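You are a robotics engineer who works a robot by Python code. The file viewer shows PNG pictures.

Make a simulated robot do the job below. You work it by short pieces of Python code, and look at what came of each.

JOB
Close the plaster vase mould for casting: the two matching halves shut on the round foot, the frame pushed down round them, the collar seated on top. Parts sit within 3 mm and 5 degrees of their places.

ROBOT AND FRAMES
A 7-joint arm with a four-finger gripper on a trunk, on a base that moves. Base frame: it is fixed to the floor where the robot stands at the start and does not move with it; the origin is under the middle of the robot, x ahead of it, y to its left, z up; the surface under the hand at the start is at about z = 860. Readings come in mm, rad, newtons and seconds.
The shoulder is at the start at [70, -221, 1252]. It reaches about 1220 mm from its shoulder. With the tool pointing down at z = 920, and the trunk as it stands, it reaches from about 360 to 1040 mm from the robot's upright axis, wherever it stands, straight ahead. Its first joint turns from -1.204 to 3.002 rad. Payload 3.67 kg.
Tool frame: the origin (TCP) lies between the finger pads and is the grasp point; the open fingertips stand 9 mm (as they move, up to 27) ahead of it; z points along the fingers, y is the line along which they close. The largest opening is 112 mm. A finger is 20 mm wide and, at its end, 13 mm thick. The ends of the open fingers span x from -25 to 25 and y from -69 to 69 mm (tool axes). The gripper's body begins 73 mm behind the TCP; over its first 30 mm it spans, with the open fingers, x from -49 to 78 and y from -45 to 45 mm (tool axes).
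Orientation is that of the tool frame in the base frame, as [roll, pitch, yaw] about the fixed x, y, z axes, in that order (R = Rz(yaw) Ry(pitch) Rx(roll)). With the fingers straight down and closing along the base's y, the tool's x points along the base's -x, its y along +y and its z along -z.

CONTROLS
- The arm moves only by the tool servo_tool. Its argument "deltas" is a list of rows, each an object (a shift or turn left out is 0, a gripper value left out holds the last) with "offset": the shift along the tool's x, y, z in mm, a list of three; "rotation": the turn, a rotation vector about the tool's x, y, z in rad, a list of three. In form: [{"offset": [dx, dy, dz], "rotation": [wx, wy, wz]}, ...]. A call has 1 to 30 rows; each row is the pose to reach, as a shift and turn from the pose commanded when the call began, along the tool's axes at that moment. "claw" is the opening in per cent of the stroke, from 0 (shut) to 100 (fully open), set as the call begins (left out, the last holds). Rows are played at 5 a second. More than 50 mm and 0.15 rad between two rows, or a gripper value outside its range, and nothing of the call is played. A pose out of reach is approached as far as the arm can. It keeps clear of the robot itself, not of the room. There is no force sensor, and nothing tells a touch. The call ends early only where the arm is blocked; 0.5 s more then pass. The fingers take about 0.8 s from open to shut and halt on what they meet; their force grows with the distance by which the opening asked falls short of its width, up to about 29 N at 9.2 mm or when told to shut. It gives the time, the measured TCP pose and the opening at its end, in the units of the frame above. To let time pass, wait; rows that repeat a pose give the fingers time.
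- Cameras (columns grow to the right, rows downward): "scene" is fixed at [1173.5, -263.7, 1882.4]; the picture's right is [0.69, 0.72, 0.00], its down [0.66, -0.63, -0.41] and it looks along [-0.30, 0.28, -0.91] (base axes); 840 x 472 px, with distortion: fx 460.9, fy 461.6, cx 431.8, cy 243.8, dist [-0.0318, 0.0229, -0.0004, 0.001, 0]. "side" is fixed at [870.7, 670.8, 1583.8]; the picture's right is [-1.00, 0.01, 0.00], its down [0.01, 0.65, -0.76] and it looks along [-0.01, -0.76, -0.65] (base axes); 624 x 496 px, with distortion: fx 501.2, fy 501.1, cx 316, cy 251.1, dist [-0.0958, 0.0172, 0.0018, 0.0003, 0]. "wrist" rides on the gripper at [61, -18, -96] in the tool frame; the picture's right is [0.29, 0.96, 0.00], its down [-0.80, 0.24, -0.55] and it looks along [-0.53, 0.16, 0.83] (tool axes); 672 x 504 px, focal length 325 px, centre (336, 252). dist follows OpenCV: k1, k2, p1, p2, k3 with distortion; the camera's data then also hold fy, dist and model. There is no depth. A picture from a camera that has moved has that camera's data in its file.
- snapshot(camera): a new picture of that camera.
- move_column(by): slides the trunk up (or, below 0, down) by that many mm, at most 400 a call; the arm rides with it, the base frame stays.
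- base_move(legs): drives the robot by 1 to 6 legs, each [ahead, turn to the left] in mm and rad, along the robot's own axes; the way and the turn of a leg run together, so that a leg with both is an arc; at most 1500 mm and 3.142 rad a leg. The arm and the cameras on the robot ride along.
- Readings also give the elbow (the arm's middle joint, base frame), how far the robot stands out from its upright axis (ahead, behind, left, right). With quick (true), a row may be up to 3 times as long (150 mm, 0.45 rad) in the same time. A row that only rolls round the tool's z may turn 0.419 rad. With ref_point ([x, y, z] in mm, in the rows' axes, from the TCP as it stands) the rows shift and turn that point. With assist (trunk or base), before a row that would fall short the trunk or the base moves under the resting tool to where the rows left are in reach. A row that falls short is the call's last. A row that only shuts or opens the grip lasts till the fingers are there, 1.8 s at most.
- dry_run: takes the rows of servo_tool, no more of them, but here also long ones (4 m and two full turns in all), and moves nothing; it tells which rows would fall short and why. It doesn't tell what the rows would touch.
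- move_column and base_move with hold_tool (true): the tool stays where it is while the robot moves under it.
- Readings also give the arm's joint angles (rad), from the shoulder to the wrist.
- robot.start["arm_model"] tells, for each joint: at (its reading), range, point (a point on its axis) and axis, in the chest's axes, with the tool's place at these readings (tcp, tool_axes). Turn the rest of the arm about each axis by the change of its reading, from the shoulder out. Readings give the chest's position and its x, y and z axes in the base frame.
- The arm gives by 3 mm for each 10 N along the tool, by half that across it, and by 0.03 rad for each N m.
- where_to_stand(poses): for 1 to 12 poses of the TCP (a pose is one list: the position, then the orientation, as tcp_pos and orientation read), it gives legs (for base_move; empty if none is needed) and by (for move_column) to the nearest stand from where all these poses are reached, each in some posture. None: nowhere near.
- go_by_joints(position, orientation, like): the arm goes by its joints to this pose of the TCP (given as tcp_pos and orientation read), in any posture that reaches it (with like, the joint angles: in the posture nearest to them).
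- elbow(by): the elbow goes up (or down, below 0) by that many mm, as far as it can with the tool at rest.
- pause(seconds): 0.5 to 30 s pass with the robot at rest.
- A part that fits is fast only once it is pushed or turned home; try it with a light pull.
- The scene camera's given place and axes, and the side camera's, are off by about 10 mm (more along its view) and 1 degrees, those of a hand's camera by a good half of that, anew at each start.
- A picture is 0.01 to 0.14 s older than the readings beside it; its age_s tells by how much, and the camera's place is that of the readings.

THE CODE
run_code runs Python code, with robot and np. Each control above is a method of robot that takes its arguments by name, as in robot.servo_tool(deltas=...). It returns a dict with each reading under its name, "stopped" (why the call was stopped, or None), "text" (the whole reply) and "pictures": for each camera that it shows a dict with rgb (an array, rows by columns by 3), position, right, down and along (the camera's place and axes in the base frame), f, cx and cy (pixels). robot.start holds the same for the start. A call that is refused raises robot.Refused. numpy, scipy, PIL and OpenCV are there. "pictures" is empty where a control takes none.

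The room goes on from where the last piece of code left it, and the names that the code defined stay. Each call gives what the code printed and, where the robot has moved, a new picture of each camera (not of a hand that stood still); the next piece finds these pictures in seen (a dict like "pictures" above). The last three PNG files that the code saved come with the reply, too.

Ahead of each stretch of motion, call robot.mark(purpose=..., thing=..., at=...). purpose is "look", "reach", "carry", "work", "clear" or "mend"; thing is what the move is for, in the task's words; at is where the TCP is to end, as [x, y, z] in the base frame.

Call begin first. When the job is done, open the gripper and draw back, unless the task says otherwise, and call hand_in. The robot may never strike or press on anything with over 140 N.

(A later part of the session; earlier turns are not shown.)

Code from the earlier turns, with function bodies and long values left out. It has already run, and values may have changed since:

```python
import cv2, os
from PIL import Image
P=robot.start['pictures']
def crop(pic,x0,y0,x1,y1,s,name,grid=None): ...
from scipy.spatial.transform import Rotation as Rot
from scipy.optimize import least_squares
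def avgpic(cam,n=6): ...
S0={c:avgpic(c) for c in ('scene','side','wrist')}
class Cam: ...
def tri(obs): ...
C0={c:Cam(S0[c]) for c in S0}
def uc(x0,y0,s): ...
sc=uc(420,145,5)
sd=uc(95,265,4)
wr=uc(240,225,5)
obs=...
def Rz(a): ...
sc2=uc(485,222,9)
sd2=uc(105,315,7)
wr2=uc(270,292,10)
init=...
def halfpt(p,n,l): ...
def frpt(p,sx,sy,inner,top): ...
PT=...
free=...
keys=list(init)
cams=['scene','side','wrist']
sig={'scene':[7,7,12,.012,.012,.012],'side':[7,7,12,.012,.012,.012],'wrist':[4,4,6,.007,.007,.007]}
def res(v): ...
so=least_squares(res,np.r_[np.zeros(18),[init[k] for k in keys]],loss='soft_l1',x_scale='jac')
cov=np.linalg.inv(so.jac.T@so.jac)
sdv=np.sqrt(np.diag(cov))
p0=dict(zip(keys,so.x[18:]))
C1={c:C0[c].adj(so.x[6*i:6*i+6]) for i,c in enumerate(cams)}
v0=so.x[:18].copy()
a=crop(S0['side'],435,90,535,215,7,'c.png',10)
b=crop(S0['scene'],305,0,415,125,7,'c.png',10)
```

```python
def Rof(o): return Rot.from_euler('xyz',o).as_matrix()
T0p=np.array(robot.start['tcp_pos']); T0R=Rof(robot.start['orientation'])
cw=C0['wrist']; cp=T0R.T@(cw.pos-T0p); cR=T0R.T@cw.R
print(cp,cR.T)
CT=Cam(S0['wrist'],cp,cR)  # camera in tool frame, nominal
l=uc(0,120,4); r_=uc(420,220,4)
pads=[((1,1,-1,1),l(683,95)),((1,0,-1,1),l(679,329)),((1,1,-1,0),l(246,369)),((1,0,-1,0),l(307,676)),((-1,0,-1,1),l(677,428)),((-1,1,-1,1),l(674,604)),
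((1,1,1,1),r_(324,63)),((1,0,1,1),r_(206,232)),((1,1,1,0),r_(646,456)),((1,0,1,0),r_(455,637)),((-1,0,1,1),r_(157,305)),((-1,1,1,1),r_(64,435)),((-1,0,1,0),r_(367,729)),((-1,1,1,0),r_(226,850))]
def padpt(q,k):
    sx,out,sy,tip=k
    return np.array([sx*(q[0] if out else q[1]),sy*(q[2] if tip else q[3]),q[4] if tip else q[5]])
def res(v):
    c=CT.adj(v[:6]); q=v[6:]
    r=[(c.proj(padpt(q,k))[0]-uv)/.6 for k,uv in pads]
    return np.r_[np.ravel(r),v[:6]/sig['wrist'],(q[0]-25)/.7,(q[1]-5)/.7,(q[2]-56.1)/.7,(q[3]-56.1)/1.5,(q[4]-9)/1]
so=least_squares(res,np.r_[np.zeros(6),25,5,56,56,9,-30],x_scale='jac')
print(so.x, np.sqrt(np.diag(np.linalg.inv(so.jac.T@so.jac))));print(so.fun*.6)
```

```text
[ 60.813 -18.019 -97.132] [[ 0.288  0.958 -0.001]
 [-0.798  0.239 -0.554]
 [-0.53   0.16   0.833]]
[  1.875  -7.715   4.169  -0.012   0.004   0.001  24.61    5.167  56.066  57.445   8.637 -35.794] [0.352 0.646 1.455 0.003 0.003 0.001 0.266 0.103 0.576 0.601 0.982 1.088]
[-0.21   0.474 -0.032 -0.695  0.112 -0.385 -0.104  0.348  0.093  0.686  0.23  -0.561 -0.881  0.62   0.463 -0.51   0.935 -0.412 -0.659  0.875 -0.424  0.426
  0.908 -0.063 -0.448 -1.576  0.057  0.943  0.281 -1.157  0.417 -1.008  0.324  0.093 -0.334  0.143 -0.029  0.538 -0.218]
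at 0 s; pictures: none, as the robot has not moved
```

```python
sg=uc(435,90,7); cg=uc(305,0,7)
fing=[('side',(-1,1,-1,1),sg(88,461)),('side',(-1,0,-1,1),sg(182,461)),('side',(1,0,-1,1),sg(226,462)),('scene',(-1,1,1,1),cg(638,578)),('scene',(-1,1,-1,1),cg(308,813))]
def res(v):
    q=v[18:24]; p=dict(zip(keys,v[24:])); C={c:C0[c].adj(v[6*i:6*i+6]) for i,c in enumerate(cams)}; r=[]
    for f,o in PT:
        X=f(p)
        for c,uv in o.items(): r+=list((C[c].proj(X)[0]-uv)/0.5)
    c=CT.adj(v[12:18])
    for k,uv in pads: r+=list((c.proj(padpt(q,k))[0]-uv)/.7)
    r+=[(q[0]-25)/.7,(q[1]-5)/.7,(q[2]-56.1)/.7,(q[3]-56.1)/1.5,(q[4]-9)/1]
    for cn,k,uv in fing: r+=list((C[cn].proj(T0p+T0R@padpt(q,k))[0]-uv)/.8)
    for i,c in enumerate(cams): r+=list(v[6*i:6*i+6]/sig[c])
    return np.array(r)
so=least_squares(res,np.r_[v0,25,5,56,56,9,-35,[p0[k] for k in keys]],loss='soft_l1',x_scale='jac')
sdv=np.sqrt(np.diag(np.linalg.inv(so.jac.T@so.jac)))
print(so.x[:24].reshape(4,6)); print(so.fun[-28:-18])
print([(k,round(float(v),3),round(float(s),2)) for k,v,s in zip(keys,so.x[24:],sdv[24:])])
p1=dict(zip(keys,so.x[24:])); C1={c:C0[c].adj(so.x[6*i:6*i+6]) for i,c in enumerate(cams)}; v1=so.x[:18].copy(); q1=so.x[18:24].copy()
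for z in (860,865): print('table edge',C1['wrist'].onz([(0,80),(336,113),(600,145)],z),C1['scene'].onz([(152,470),(370,215),(555,2)],z))
# top view from the scene camera
def ortho(cam,x0,x1,y0,y1,z,s):
    xs=np.arange(x1,x0,-1/s); ys=np.arange(y1,y0,-1/s); X,Y=np.meshgrid(xs,ys,indexing='ij')
    uv=cam.proj(np.c_[X.ravel(),Y.ravel(),np.full(X.size,z)]).astype(np.float32).reshape(X.shape+(2,))
    return cv2.remap(cam.p['rgb'],uv[...,0],uv[...,1],cv2.INTER_CUBIC)
Image.fromarray(ortho(C1['scene'],500,1400,-600,600,862,1)).save('a.png')
crop(S0['wrist'],200,30,672,170,3,'b.png',20)
crop(S0['scene'],200,0,500,270,4,'c.png',20)
```

```text
[[  1.87   -2.098  15.211  -0.01   -0.016  -0.004]
 [ -2.605  -2.031  -0.891  -0.004   0.008  -0.004]
 [  1.361  -8.545   3.592  -0.017   0.007   0.   ]
 [ 24.881   5.159  56.418  58.081   8.791 -35.636]]
[ 0.742  0.038 -0.292  0.234  0.061  0.164 -0.195  0.139  0.236 -0.337]
[('zf', 870.545, 3.85), ('W', 93.907, 0.99), ('D', 46.275, 0.59), ('H', 96.906, 1.27), ('Ax', 907.708, 2.85), ('Ay', 83.549, 1.18), ('Aa', 0.063, 0.01), ('Bx', 871.33, 2.56), ('By', 237.753, 2.12), ('Ba', -0.91, 0.01), ('Fx', 1030.336, 4.05), ('Fy', 150.873, 1.76), ('Fa', 0.455, 0.0), ('FL', 120.094, 1.31), ('FW', 120.005, 1.28), ('Ft', 10.549, 0.37), ('Fh', 25.659, 0.84), ('Kx', 1148.16, 5.25), ('Ky', 239.935, 2.58), ('Kz', 902.459, 3.73), ('Ox', 1054.968, 4.4), ('Oy', -295.625, 3.97), ('Oz', 899.73, 4.48), ('T1x', 860.202, 2.62), ('T1y', -1.644, 1.41), ('T1z', 886.026, 3.84), ('T2x', 1237.526, 6.13), ('T2y', 99.0, 2.05), ('T2z', 883.869, 3.99), ('T3x', 1156.938, 5.59), ('T3y', 399.576, 4.18), ('T3z', 882.326, 4.36), ('T4x', 780.437, 1.96), ('T4y', 298.075, 2.7), ('T4z', 886.308, 3.77), ('C1x', 1026.07, 4.09), ('C1y', 314.027, 2.95), ('C1z', 968.054, 3.13), ('C2x',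 935.959, 3.19), ('C2y', 290.214, 2.65), ('C2z', 967.151, 3.01)]
table edge [[ 734.261 -329.188  860.   ]
 [ 652.456   67.597  860.   ]
 [ 587.576  420.171  860.   ]] [[ 811.928 -708.62   860.   ]
 [ 673.65   -21.331  860.   ]
 [ 495.878  878.467  860.   ]]
table edge [[ 732.371 -325.005  865.   ]
 [ 651.495   67.274  865.   ]
 [ 587.352  415.843  865.   ]] [[ 813.696 -706.382  865.   ]
 [ 676.103  -22.497  865.   ]
 [ 499.211  872.845  865.   ]]
at 0 s; pictures: a.png, b.png, c.png
```

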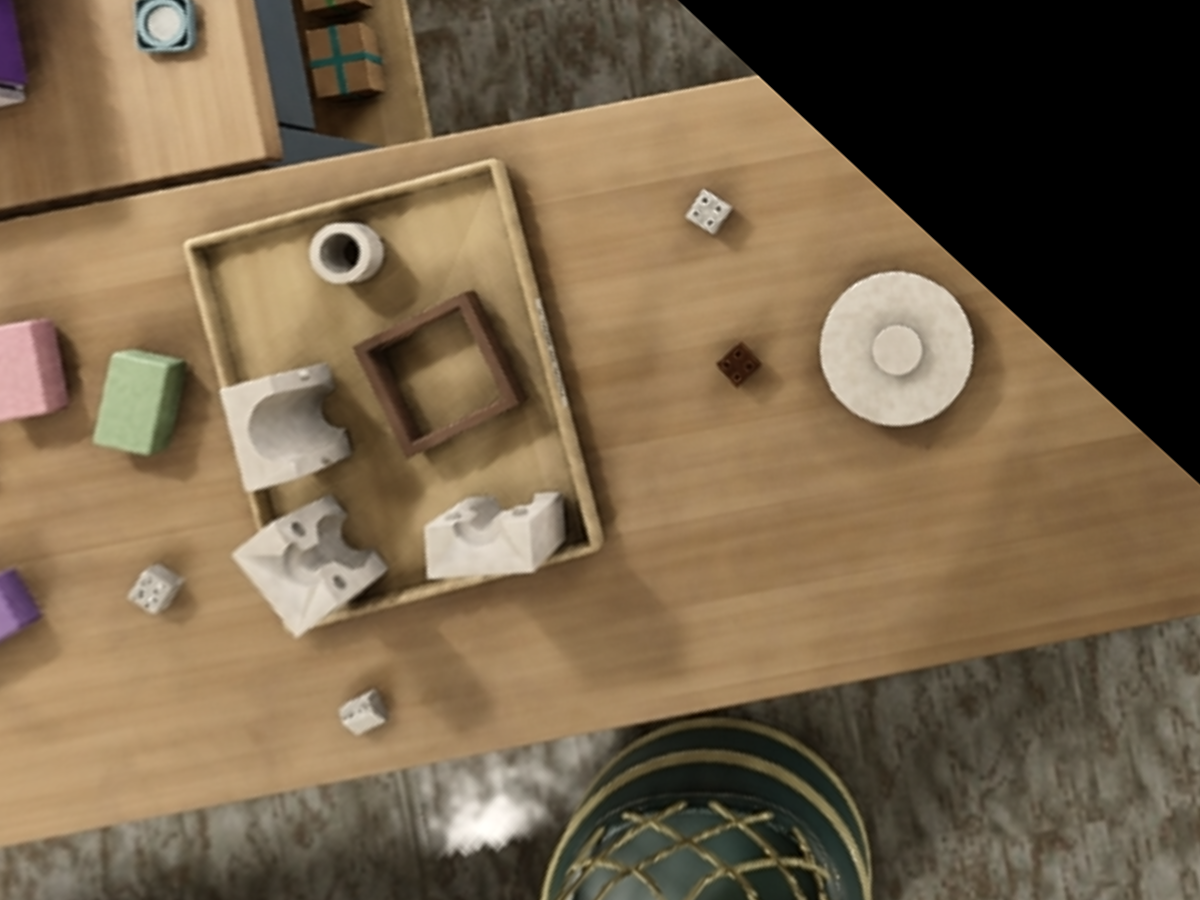

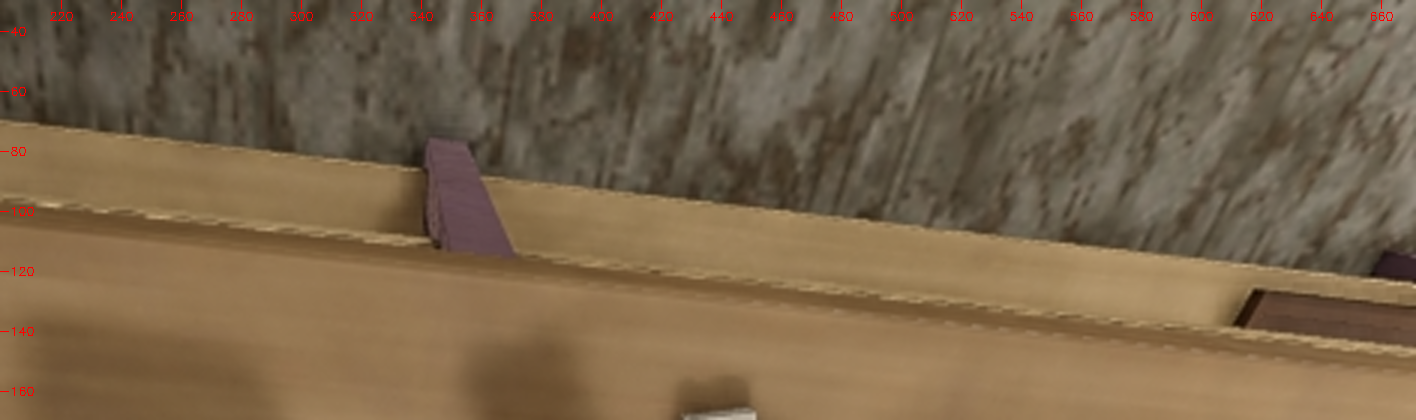

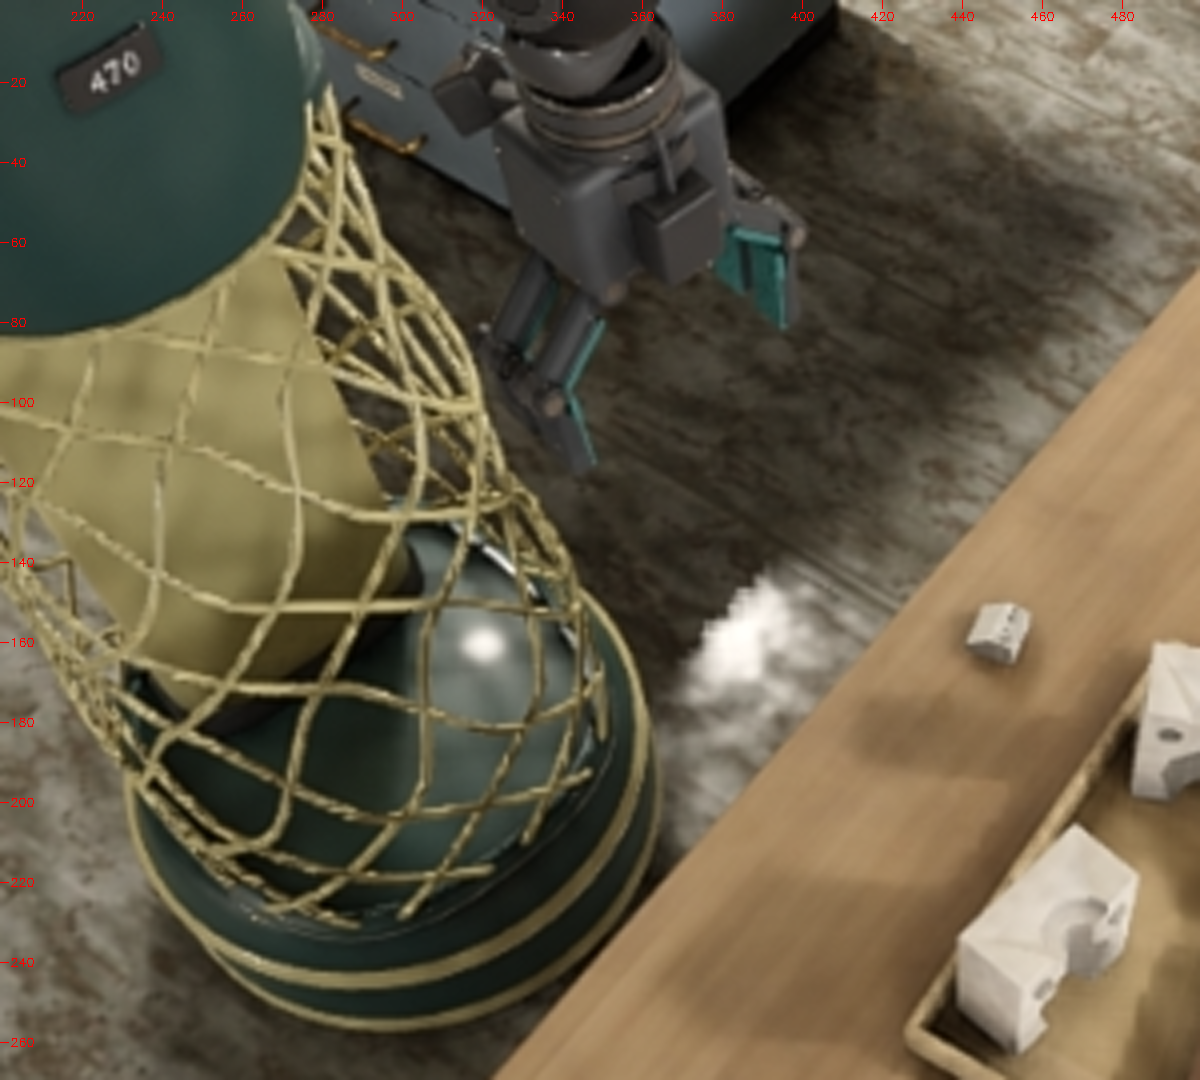

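```python
pi=np.pi
def wrap(a): return (a+pi)%(2*pi)-pi
poses=[[885,82,945,pi,0,wrap(pi+.06)],[857,256,945,pi,0,-.91],[1055,-320,965,pi,0,-pi/2],[1055,-270,965,pi,0,-pi/2],[1055,-295,1100,pi,0,pi],
       [1006,200,915,pi,0,wrap(pi+.455)],[1148,240,905,pi,0,pi],[1148,240,1060,pi,0,pi],[1148,240,905,pi,0,-pi/2]]
r=robot.where_to_stand(poses=poses); print(r['text'])
# foot: circle fits
def edge_pts(pic,uv,nrm,rng=2.5,pol=0):
    g=pic.get('lin')
    if g is None: g=pic['lin']=pic['rgb'].astype(np.float32)
    t=np.arange(-rng-1,rng+1.01,.25); Pn=uv[:,None,:]+t[None,:,None]*nrm[:,None,:]
    tan=np.c_[-nrm[:,1],nrm[:,0]]
    pr=sum(cv2.remap(g,(Pn[...,0]+k*tan[:,None,0]).astype(np.float32),(Pn[...,1]+k*tan[:,None,1]).astype(np.float32),cv2.INTER_CUBIC) for k in(-.8,0,.8))/3
    d=(pr[:,4:]-pr[:,:-4]); tt=t[2:-2]
    m=np.linalg.norm(d,axis=2) if pol==0 else np.maximum(pol*d.sum(2)/1.732,0)
    i=np.argmax(m,1); ok=(i>1)&(i<len(tt)-2); out=np.zeros(len(uv)); st=m[np.arange(len(uv)),i]
    for j in np.where(ok)[0]:
        w=np.clip(m[j]-.6*st[j],0,None); w[np.abs(tt-tt[i[j]])>1.5]=0; out[j]=(w*tt).sum()/max(w.sum(),1e-6)
    return out,st*ok
def circ(x,y,z,r,a0=0,a1=2*pi,n=48):
    a=np.linspace(a0,a1,n,endpoint=False); return np.c_[x+r*np.cos(a),y+r*np.sin(a),np.full(n,z)]
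def overlay(cam,curves,x0,y0,x1,y1,s,name=None,col=(255,0,0)):
    c=cv2.resize(np.ascontiguousarray(cam.p['rgb'][y0:y1,x0:x1]),None,fx=s,fy=s,interpolation=cv2.INTER_CUBIC)
    for X in curves:
        for u in cam.proj(X):
            if np.all(np.abs(u)<5000): cv2.circle(c,(int(round((u[0]-x0+.5)*s-.5)),int(round((u[1]-y0+.5)*s-.5))),1,col,-1)
    if name: Image.fromarray(c).save(name)
    return c
f1=uc(335,360,9); f2=uc(185,175,10)
rim={'scene':[f1(*a) for a in [(470,150),(795,510),(450,866),(124,520),(237,245),(690,240),(690,765),(215,765)]],'side':[f2(*a) for a in [(510,149),(786,305),(440,524),(151,362),(680,470),(250,490),(290,200),(700,190)]]}
bos={'scene':[f1(*a) for a in [(455,381),(560,495),(450,613),(345,497)]],'side':[f2(*a) for a in [(567,292),(460,358),(364,303),(480,240)]]}
bot={'side':[f2(*a) for a in [(450,608),(250,565),(700,535),(790,410)]]}
def res(v):
    r=[]
    for D,z,R in((rim,v[2],v[3]),(bos,v[4],v[5]),(bot,v[6],v[3])):
        for c in D: r+=list(np.linalg.norm(C1[c].onz(D[c],z)[:,:2]-v[:2],axis=1)-R)
    return r
so=least_squares(res,[1055,-295,885,72,897,23,860]); print(so.x,so.fun)
```

```text
legs: [[0.0, 0.38], [403.9, 0.0], [0.0, -0.38]]
by: 0.0
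[1054.649 -295.151  890.69    75.441  899.785   23.947  867.077] [-0.257  0.134 -0.045 -1.244 -0.283 -0.124  1.045 -0.379  1.206 -0.306 -0.649 -0.761  2.154 -0.181 -1.028  1.344 -0.153 -0.051  0.652 -0.274 -0.005 -0.023
 -0.197  0.051  0.26  -0.05  -0.187 -0.649]
at 0 s; pictures: scene, wrist, side
```

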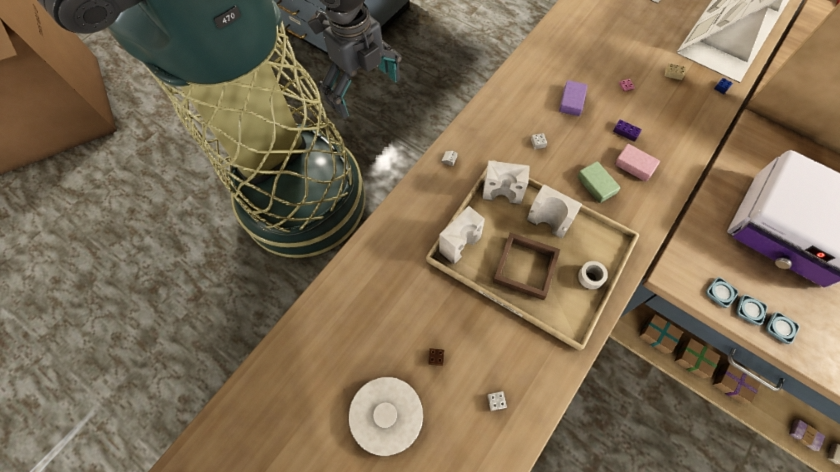

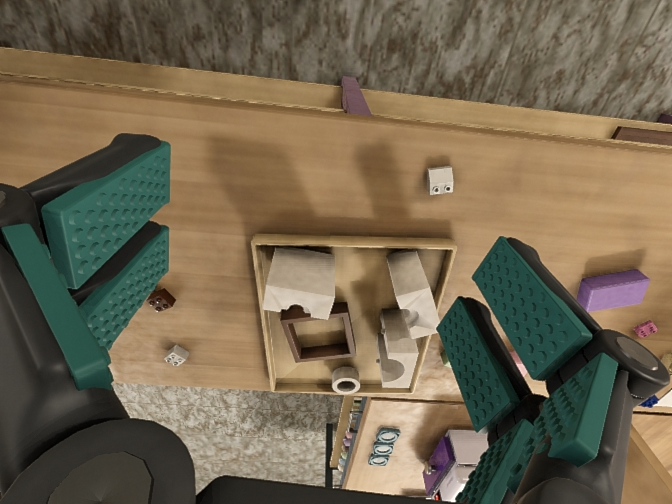

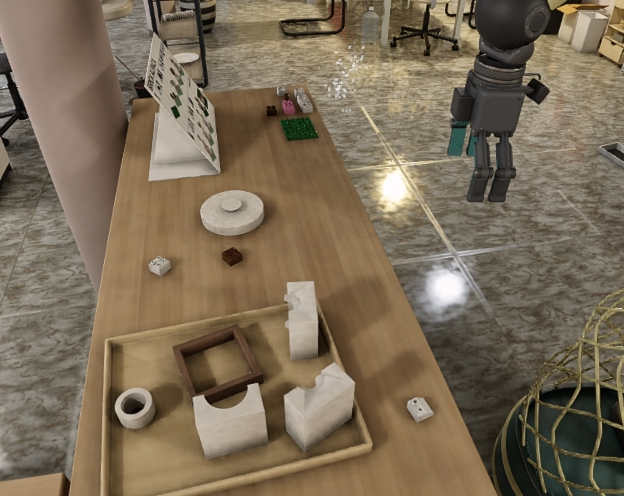

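```python
def Rpsi(psi): return Rot.from_euler('xyz',[pi,0,psi]).as_matrix()
def rel(p0,R0,p,R):
    return {'offset':[float(a) for a in R0.T@(np.asarray(p)-p0)],'rotation':[float(a) for a in Rot.from_matrix(R0.T@R).as_rotvec()]}
def test(stand,seq):
    x,y,h=stand; rows=[]
    for P_ in seq:
        p=Rz(-h)@(np.array(P_[:3])-[x,y,0]); rows.append(rel(T0p,T0R,p,Rpsi(P_[3]-h)))
    return robot.dry_run(deltas=rows)['text']
seqs=[[(885,82,945,pi+.06),(885,82,1060,pi+.06),(1055,-320,1060,1.5*pi),(1055,-320,965,1.5*pi),(1055,-320,1060,1.5*pi),(857,256,1060,5.37),(857,256,945,5.37)],
      [(1006,200,1060,pi+.455),(1006,200,915,pi+.455),(1055,-295,1060,pi),(1148,240,1060,pi),(1148,240,905,pi)]]
for st in [(260,8,.06),(250,25,.2)]:
    for s in seqs: print(st,test(st,s))
```

```text
(260, 8, 0.06) every row is in reach
(260, 8, 0.06) every row is in reach
(250, 25, 0.2) every row is in reach
(250, 25, 0.2) every row is in reach
at 0 s; pictures: scene, wrist, side
```

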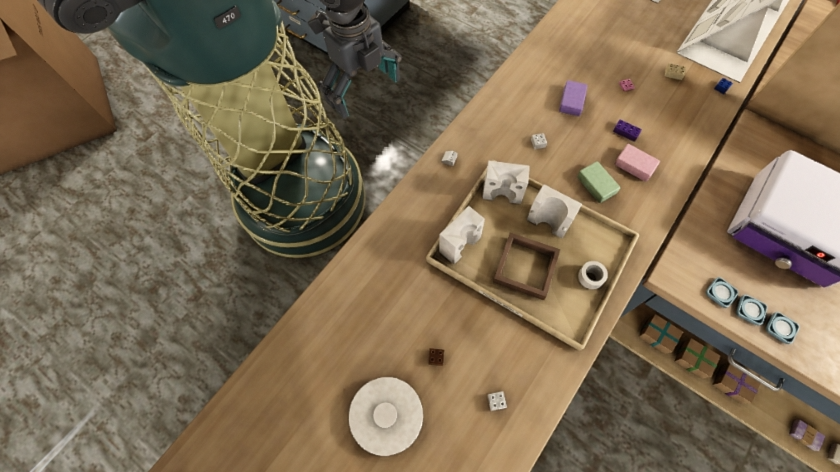

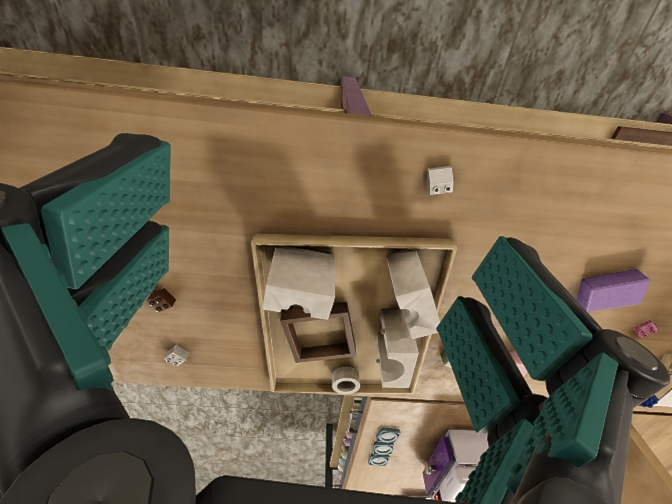

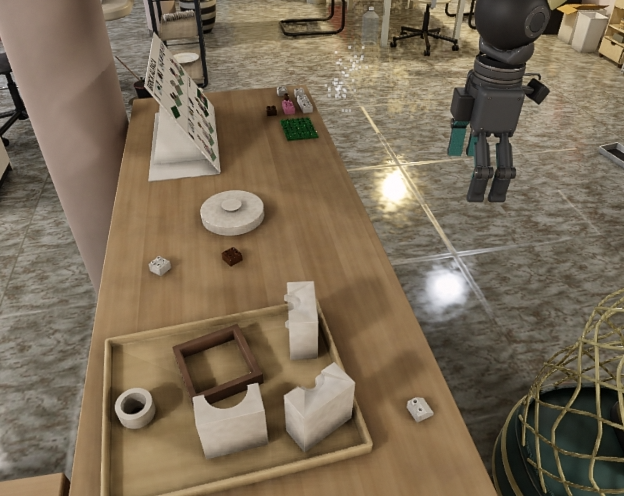

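```python
robot.mark(purpose='reach',thing='mould half with pegs',at=[885,102,1211])
r=robot.base_move(legs=[[255,0.06]]); print(r['text'])
def views(r,cams=('scene','side','wrist'),n=6):
    V={c:avgpic(c,n) for c in cams}
    for c in V: V[c].update(tcp=np.array(r['tcp_pos']),ori=np.array(r['orientation']),gw=r['grip_width'])
    return V
S1=views(r)
w=Cam(S1['wrist']); Rr=Rof(r['orientation'])
print(Rr.T@(w.pos-r['tcp_pos']), Rot.from_matrix(cR.T@Rr.T@w.R).as_rotvec())
print(S1['wrist']['position'], S0['wrist']['position'],P['wrist']['position'])
crop(S1['wrist'],200,40,520,300,4,'a.png',20)
```

```text
clock: 2.4
tcp_pos: [881.4, 101.3, 1211.2]
orientation: [-3.142, 0.002, -3.084]
grip_width: 112.2
joint angles: [2.779, -0.185, 0.421, 1.869, 0.014, -0.867, 0.447]
elbow: [541.7, -89.6, 1715.4]
trunk travel left (down, up): [-700.0, 140.0]
robot x, y, heading: [250.4, 5.2, 0.055]
stands out: [701.0, 280.0, 300.0, 300.0]
chest position: [252.1, 8.1, 1253.2]
chest axes: [[0.9983, 0.0584, 0.0003], [-0.0584, 0.9983, 0.0001], [-0.0003, -0.0001, 1.0]]
[ 61.627 -17.632 -96.431] [ 0.002 -0.001 -0.002]
[ 820.7   80.1 1307.5] [ 573.1   39.3 1308. ] [ 573.1   39.3 1308. ]
at 2 s; pictures: scene, wrist, side, a.png
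```

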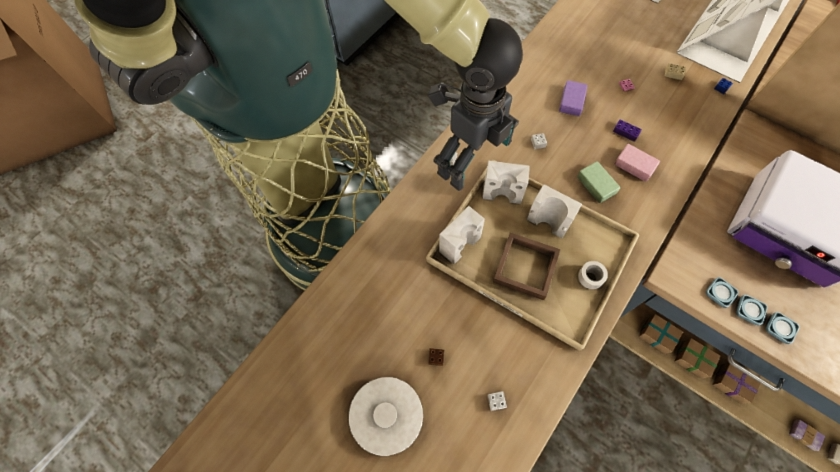

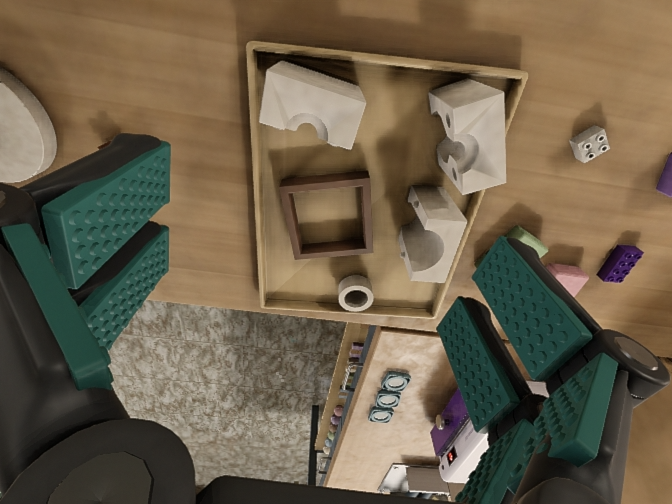

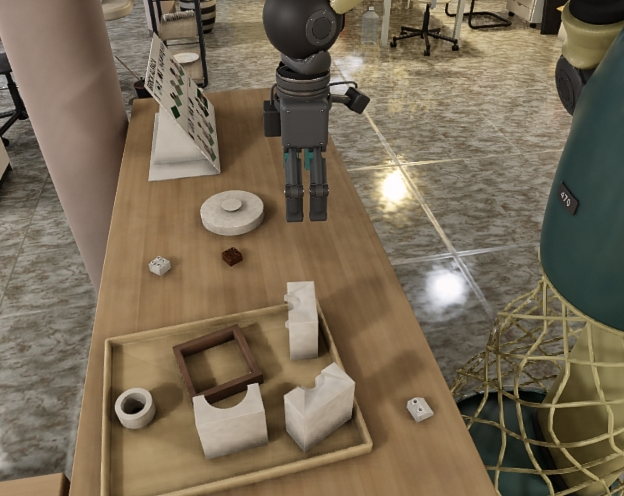

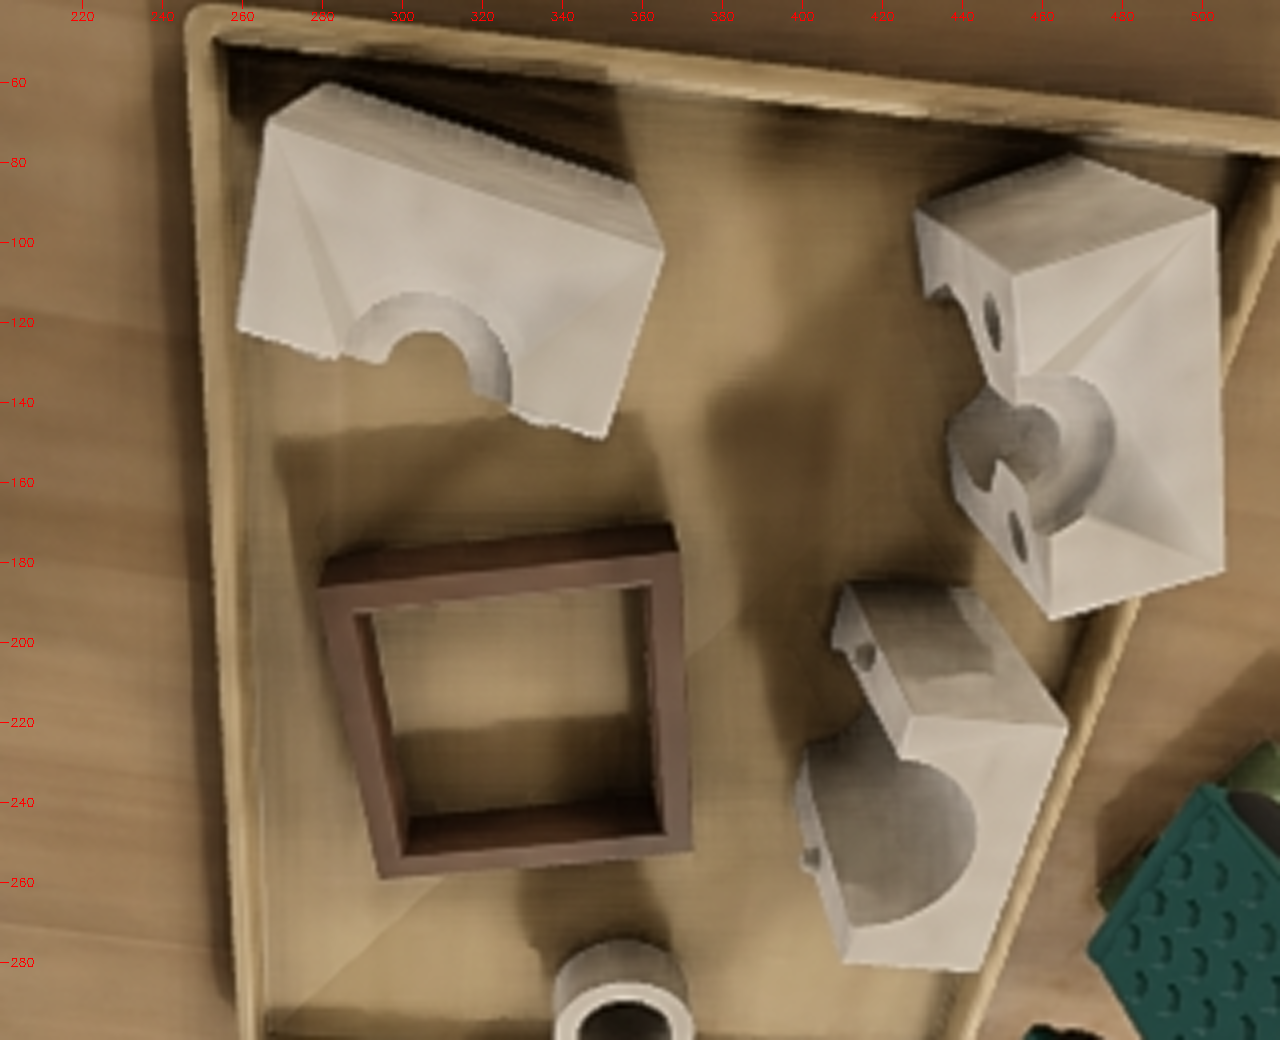

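```python
def seg(a,b,n=10,m=.1):
    t=np.linspace(m,1-m,n)[:,None]; a=np.asarray(a,float);b=np.asarray(b,float)
    return a+(b-a)*t, np.tile((b-a)/np.linalg.norm(b-a),(n,1))
def arc(r,z,a0,a1,n):
    a=np.linspace(a0,a1,n); return np.c_[r*np.cos(a),r*np.sin(a),np.full(n,z)],np.c_[-np.sin(a),np.cos(a),0*a]
def half_model(p):
    Wt,Wb,Dt,Db,H,rc=[p[k] for k in('Wt','Wb','Dt','Db','H','rc')]; E=[]
    E.append(seg([-Dt,-Wt/2,H],[-Dt,Wt/2,H],16)); E.append(seg([-Db,-Wb/2,0],[-Db,Wb/2,0],10))
    for s in(1,-1):
        E+=[seg([0,s*Wt/2,H],[-Dt,s*Wt/2,H],10),seg([0,s*Wb/2,0],[-Db,s*Wb/2,0],6),seg([0,s*Wt/2,H],[0,s*(rc+1),H],7),seg([0,s*Wb/2,0],[0,s*28,0],3),
            seg([0,s*Wt/2,H],[0,s*Wb/2,0],12),seg([-Dt,s*Wt/2,H],[-Db,s*Wb/2,0],12)]
    E.append(arc(rc,H,pi/2+.15,1.5*pi-.15,12))
    d=min(Dt,Db);w=min(Wt,Wb)
    return E,[(np.array([-d/2,0,H/2]),np.array([d/2,w/2,H/2]))]
def frame_model(p):
    L,W,l,w,h=p['FL']/2,p['FW']/2,p['Fl']/2,p['Fw']/2,p['Fh']; E=[]
    for (a,b,z) in((L,W,h),(L,W,0),(l,w,h),(p['Flb']/2,p['Fwb']/2,0)):
        c=[(a,b),(-a,b),(-a,-b),(a,-b)]
        for i in range(4): E.append(seg(c[i]+(z,),c[(i+1)%4]+(z,),12))
    B=[(np.array([s*(L+l)/2,0,h/2]),np.array([(L-l)/2,W,h/2])) for s in(1,-1)]+[(np.array([0,s*(W+w)/2,h/2]),np.array([L,(W-w)/2,h/2])) for s in(1,-1)]
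    return E,B
def collar_model(p): return [arc(p['KR'],0,0,2*pi*23/24,24),arc(p['Kr'],0,0,2*pi*19/20,20)],[]
def foot_model(p): return [arc(p['OR'],0,0,2*pi*59/60,60),arc(p['Or'],p['Oh'],0,2*pi*29/30,30)],[]
def c_model(p):
    D,W,H=p['CD'],p['CW'],p['CH']
    return [seg([-D,-W/2,H],[-D,W/2,H],12)]+[seg([0,s*W/2,H],[-D,s*W/2,H],8) for s in(1,-1)]+[seg([0,s*W/2,H],[0,s*34,H],3) for s in(1,-1)],[(np.array([-D/2,0,H/2]),np.array([D/2,W/2,H/2]))]
MOD={'A':half_model,'B':half_model,'F':frame_model,'K':collar_model,'O':foot_model,'C':c_model}
def opose(p,n):
    z=p[n+'z'] if n+'z' in p else p['zf']
    R=Rz(p.get(n+'a',0.))
    if n+'u' in p: R=R@Rot.from_rotvec([p[n+'u'],p[n+'v'],0]).as_matrix()
    return np.array([p[n+'x'],p[n+'y'],z]),R
def geom(p,n):
    E,B=MOD[n[0]](p); t,R=opose(p,n)
    X=np.vstack([e[0] for e in E])@R.T+t; T=np.vstack([e[1] for e in E])@R.T
    return X,T,[(R,t+R@c,h) for c,h in B]
def occl(cpos,X,boxes,sh=.8):
    o=np.zeros(len(X),bool)
    for R,c,h in boxes:
        a=(cpos-c)@R; d=(X-cpos)@R; h=h-sh; d=np.where(np.abs(d)<1e-9,1e-9,d)
        t1=(-h-a)/d;t2=(h-a)/d; tn=np.minimum(t1,t2).max(1); tf=np.maximum(t1,t2).min(1)
        o|=(tn<tf)&(tn<1)&(tf>0)
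    return o
def gripmask(pic):
    im=cv2.GaussianBlur(pic['rgb'],(0,0),1.2).astype(int); R_,G,B=im[...,0],im[...,1],im[...,2]
    m=(G>R_+8)|((im.max(2)<85)&(R_-B<14))
    m=cv2.morphologyEx(m.astype(np.uint8),cv2.MORPH_OPEN,np.ones((3,3)))
    return cv2.dilate(m,np.ones((9,9)))>0
def camof(p,V):
    k=V['cam']; c=V['C'].adj([p[k+str(i)] for i in range(6)])
    if 'id' in V and V['id']+'_0' in p: c=c.adj([p[V['id']+'_'+str(i)] for i in range(6)])
    return c
def mkview(pic,cam,objs,id=None,occ=()):
    V=dict(pic=pic,cam=cam,objs=list(objs),C=Cam(pic),mask=gripmask(pic) if cam=='wrist' else None,occ=list(occ))
    if id: V['id']=id
    return V
def measure(p,V,rng,thr=9):
    c=camof(p,V); G={n:geom(p,n) for n in V['objs']+V['occ']}; boxes=sum([g[2] for g in G.values()],[]); out={}
    h,w=V['pic']['rgb'].shape[:2]
    for n in V['objs']:
        X,T,_=G[n]; uv=c.proj(X); tt=c.proj(X+T*.1)-uv; tt/=np.linalg.norm(tt,axis=1)[:,None]+1e-9; nr=np.c_[-tt[:,1],tt[:,0]]
        ok=(uv[:,0]>5)&(uv[:,0]<w-6)&(uv[:,1]>5)&(uv[:,1]<h-6)&((X-c.pos)@c.R[:,2]>20)&~occl(c.pos,X,boxes)
        if V['mask'] is not None: ok[ok]&=~V['mask'][uv[ok,1].astype(int),uv[ok,0].astype(int)]
        if 'bad' in V:
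            for (x0,y0,x1,y1) in V['bad']: ok&=~((uv[:,0]>x0)&(uv[:,0]<x1)&(uv[:,1]>y0)&(uv[:,1]<y1))
        i=np.where(ok)[0]
        if len(i)==0: continue
        off,st=edge_pts(V['pic'],uv[i],nr[i],rng); k=st>thr; i=i[k]
        out[n]=(i,uv[i]+nr[i]*off[k,None],nr[i],np.clip(st[k]/40,.3,1))
    V['m']=out
def fit(p,VS,freek,prior,rngs=(3,2,1.5),extra=None,sp=.35,verbose=True):
    p=dict(p)
    for rng in rngs:
        for V in VS:
            if not V.get('frozen'): measure(p,V,rng)
        names=sorted({n for V in VS for n in V['m']})
        pk=[k for k in prior if k in freek]
        def res(v):
            q=dict(p); q.update(zip(freek,v)); G={n:geom(q,n)[0] for n in names}; r=[]
            for V in VS:
                c=camof(q,V)
                for n,(i,uv,nr,wt) in V['m'].items():
                    if len(i):
                        e=((c.proj(G[n][i])-uv)*nr).sum(1)/sp
                        r.append(wt*np.sign(e)*np.sqrt(np.log1p(e*e)))
            r.append([(q[k]-prior[k][0])/prior[k][1] for k in pk])
            if extra: r.append(extra(q))
            return np.concatenate(r)
        so=least_squares(res,[p[k] for k in freek],x_scale='jac',max_nfev=15,diff_step=None)
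        p.update(zip(freek,map(float,so.x)))
    sd_=dict(zip(freek,np.sqrt(np.diag(np.linalg.pinv(so.jac.T@so.jac)))))
    if verbose:
        for V in VS:
            c=camof(p,V); print(V.get('id',V['cam']),{n:(len(i),round(float(np.median(np.abs(((c.proj(geom(p,n)[0][i])-uv)*nr).sum(1)))),2)) for n,(i,uv,nr,wt) in V['m'].items() if len(i)})
    return p,sd_
def show(p,sd_,ks=None): print('; '.join(f"{k}={p[k]:.4g}({sd_[k]:.1g})" if abs(p[k])<10 else f"{k}={p[k]:.1f}({sd_[k]:.1g})" for k in (ks or sd_)))
def vshow(p,V,box,s,name):
    c=camof(p,V); G={n:geom(p,n) for n in V['objs']+V['occ']}; boxes=sum([g[2] for g in G.values()],[])
    return overlay(c,[G[n][0][~occl(c.pos,G[n][0],boxes)] for n in V['objs']],*box,s,name)
p=dict(zf=p1['zf'],Wt=94,Wb=94,Dt=46.3,Db=46.3,H=97,rc=20,FL=120,FW=120,Fl=99,Fw=99,Flb=99,Fwb=99,Fh=25.6,KR=27,Kr=18,Kz=p1['Kz'],Oz=890.7,OR=75.4,Or=24,Oh=9,CD=46.3,CW=94,CH=97,Cx=993,Cy=257,Ca=-1.31)
for k in('Ax','Ay','Aa','Bx','By','Ba','Fx','Fy','Fa','Kx','Ky','Ox','Oy'): p[k]=p1[k]
for j,c in enumerate(cams):
    for i in range(6): p[c+str(i)]=v1[6*j+i]
ALL=['A','B','C','F','K','O']
VS=[mkview(S0['scene'],'scene',ALL),mkview(S0['side'],'side',ALL),mkview(S0['wrist'],'wrist',ALL,'w0'),mkview(S1['wrist'],'wrist',ALL,'w1')]
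vshow(p,VS[3],(200,40,520,330),4,'a.png');vshow(p,VS[0],(420,145,650,355),5,'b.png');vshow(p,VS[1],(95,265,385,496),4,'c.png');
```

```text
at 2 s; pictures: a.png, b.png, c.png
```

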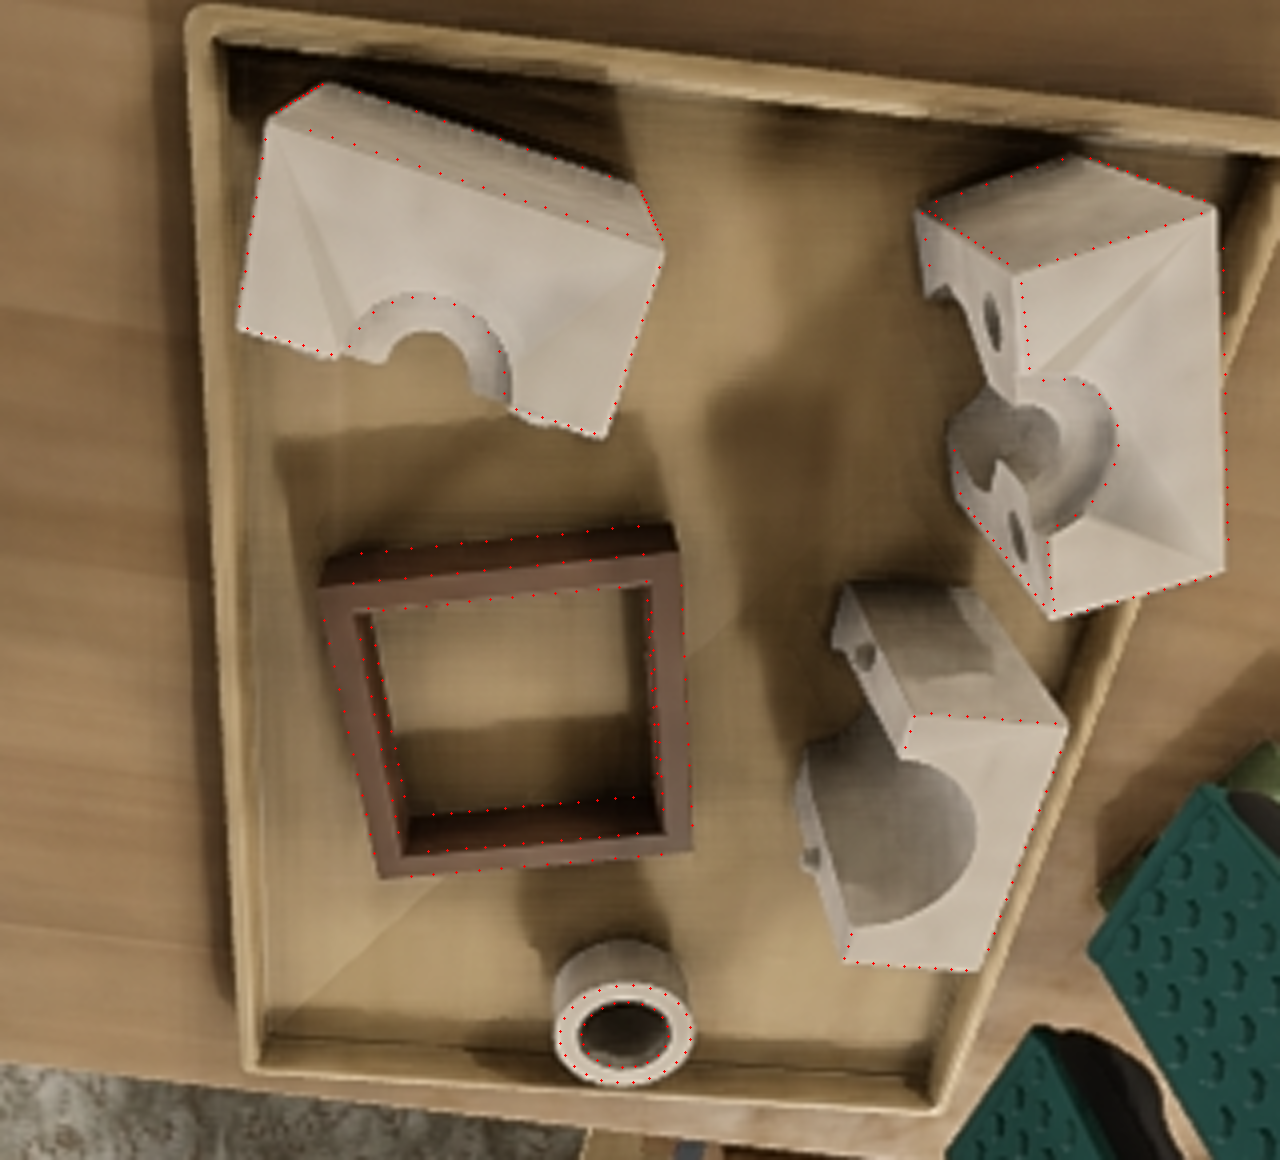

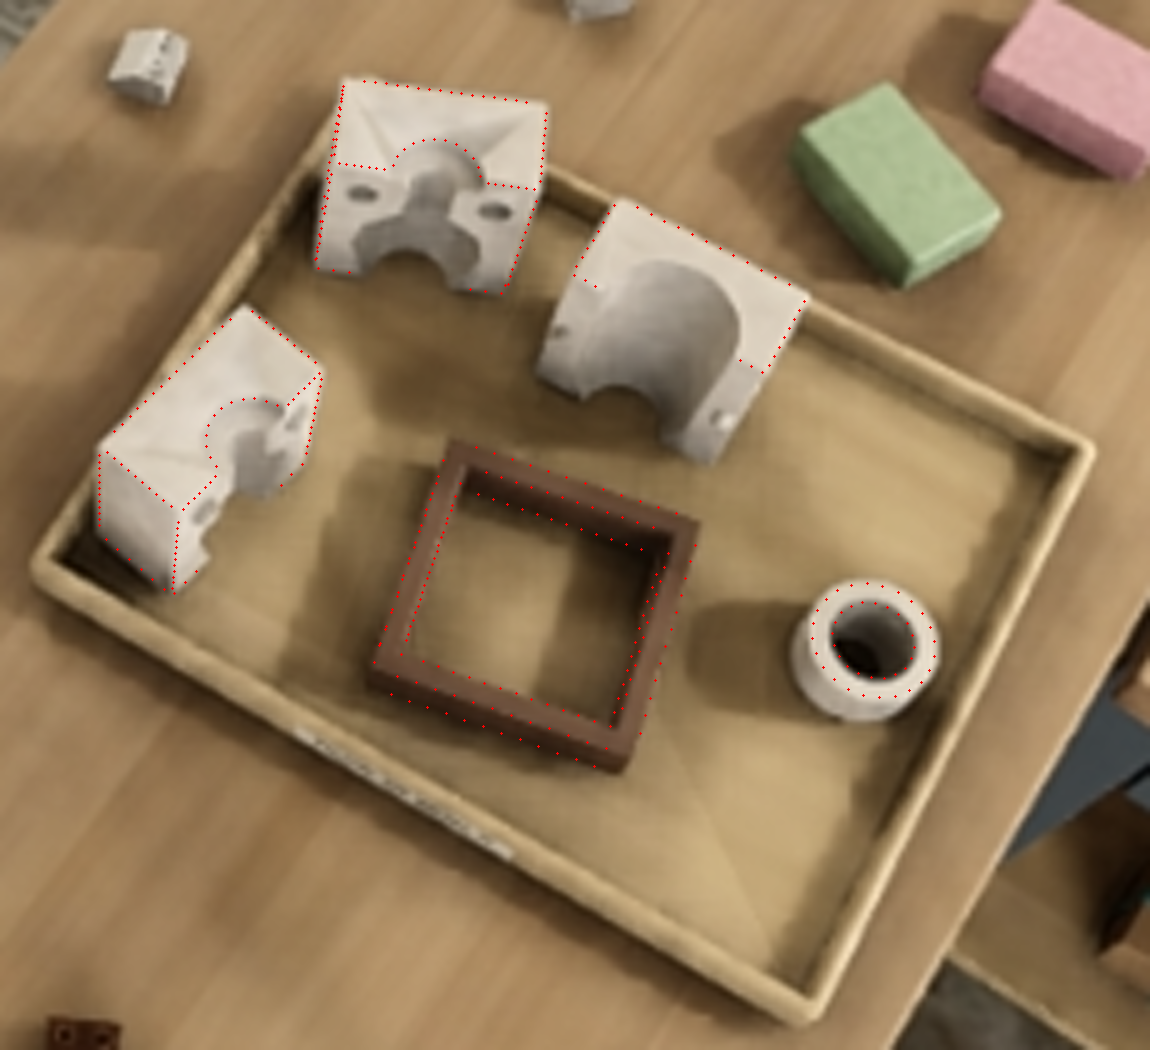

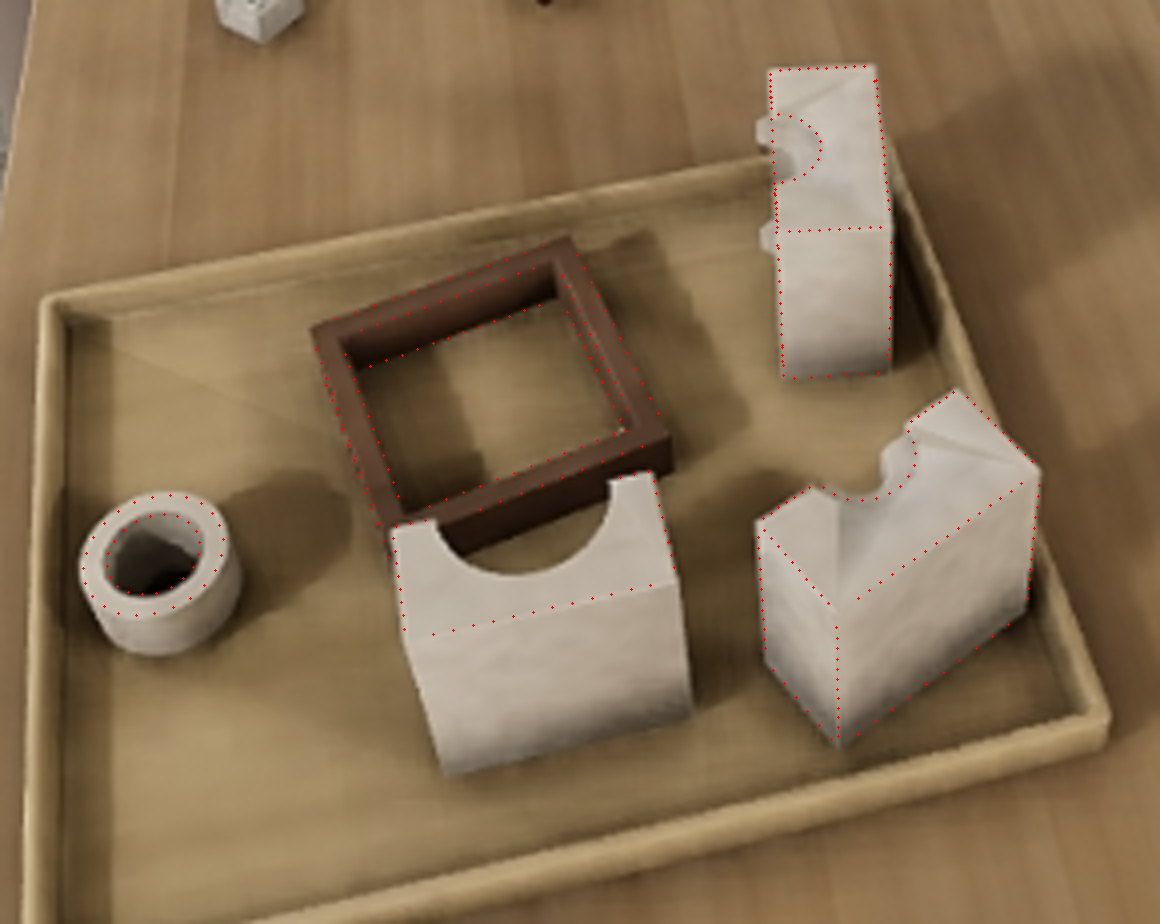

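```python
prior={}
for c in cams:
    for i in range(6): prior[c+str(i)]=(0,sig[c][i])
def addid(p,id,s=(.4,.4,.4,.001,.001,.001)):
    for i in range(6): p[id+'_'+str(i)]=0.; prior[id+'_'+str(i)]=(0,s[i])
addid(p,'w0');addid(p,'w1')
for i in range(6): p['q%d'%i]=q1[i]
prior.update(q0=(25,.7),q1=(5,.7),q2=(56.1,.7),q3=(56.1,1.5),q4=(9,1))
CT=Cam(S0['wrist'],np.array([61.1,-17.9,-96.5]),cR@Rot.from_rotvec([.001,-.0005,-.001]).as_matrix())
def extra(p):
    q=[p['q%d'%i] for i in range(6)]; c=CT.adj([p['wrist%d'%i] for i in range(6)]); r=[]
    r+=list(((c.proj([padpt(q,k) for k,uv in pads])-[uv for k,uv in pads])/.8).ravel())
    for cn,k,uv in fing: r+=list((C0[cn].adj([p[cn+str(i)] for i in range(6)]).proj(T0p+T0R@padpt(q,k))[0]-uv)/.8)
    return np.array(r)
import time; t=time.time()
p,sd_=fit(p,VS,list(p),prior,extra=extra); print(time.time()-t); show(p,sd_)
```

```text
scene {'A': (97, 0.14), 'B': (108, 0.24), 'C': (34, 0.12), 'F': (147, 0.22), 'K': (43, 0.06), 'O': (90, 0.1)}
side {'A': (107, 0.21), 'B': (104, 0.2), 'C': (31, 0.18), 'F': (116, 0.26), 'K': (43, 0.11), 'O': (88, 0.12)}
w0 {'A': (91, 0.18), 'B': (82, 0.26), 'C': (33, 0.08), 'F': (115, 0.12), 'K': (43, 0.12)}
w1 {'A': (94, 0.2), 'B': (101, 0.21), 'C': (34, 0.23), 'F': (127, 0.21), 'K': (44, 0.08), 'O': (21, 0.13)}
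25.402795791625977
zf=867.4(2); Wt=95.3(0.3); Wb=95.2(0.3); Dt=47.3(0.1); Db=47.8(0.2); H=99.2(0.4); rc=22.0(0.1); FL=121.3(0.4); FW=121.7(0.4); Fl=101.7(0.4); Fw=99.8(0.3); Flb=101.7(0.7); Fwb=100.3(0.5); Fh=27.4(0.3); KR=29.1(0.1); Kr=19.4(0.1); Kz=901.7(2); Oz=885.6(2); OR=75.1(0.2); Or=23.7(0.1); Oh=10.6(0.4); CD=47.9(0.3); CW=95.6(0.3); CH=99.4(0.4); Cx=996.1(0.9); Cy=258.7(0.8); Ca=-1.308(0.003); Ax=910.2(0.7); Ay=84.7(0.4); Aa=0.06264(0.002); Bx=873.4(0.7); By=239.2(0.6); Ba=-0.9051(0.002); Fx=1032.8(1); Fy=152.8(0.6); Fa=0.4542(0.002); Kx=1151.6(1); Ky=242.4(0.9); Ox=1057.6(1); Oy=-295.5(1); scene0=-1.46(2); scene1=-4.411(2); scene2=12.2(2); scene3=-0.01393(0.002); scene4=-0.01064(0.002); scene5=-0.006698(0.001); side0=-3.693(1); side1=-7.833(1); side2=-6.179(2); side3=-0.01224(0.0009); side4=0.00807(0.001); side5=-0.004173(0.001); wrist0=0.9421(0.2); wrist1=-8.073(0.6); wrist2=2.794(1); wrist3=-0.01908(0.001); wrist4=0.009773(0.001); wrist5=0.0008296(0.001); w0_0=0.178(0.3); w0_1=-0.4325(0.4); w0_2=0.4151(0.3); w0_3=0.0002196(0.0008); w0_4=-9.272e-05(0.0008); w0_5=-0.0003039(0.0008); w1_0=-0.005202(0.3); w1_1=0.2718(0.4); w1_2=-0.4394(0.3); w1_3=-0.000808(0.0008); w1_4=0.0007347(0.0008); w1_5=0.0006534(0.0007); q0=25.0(0.2); q1=5.264(0.1); q2=56.6(0.3); q3=58.2(0.3); q4=8.765(1); q5=-35.9(1)
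at 2 s; pictures: none, as the robot has not moved
```

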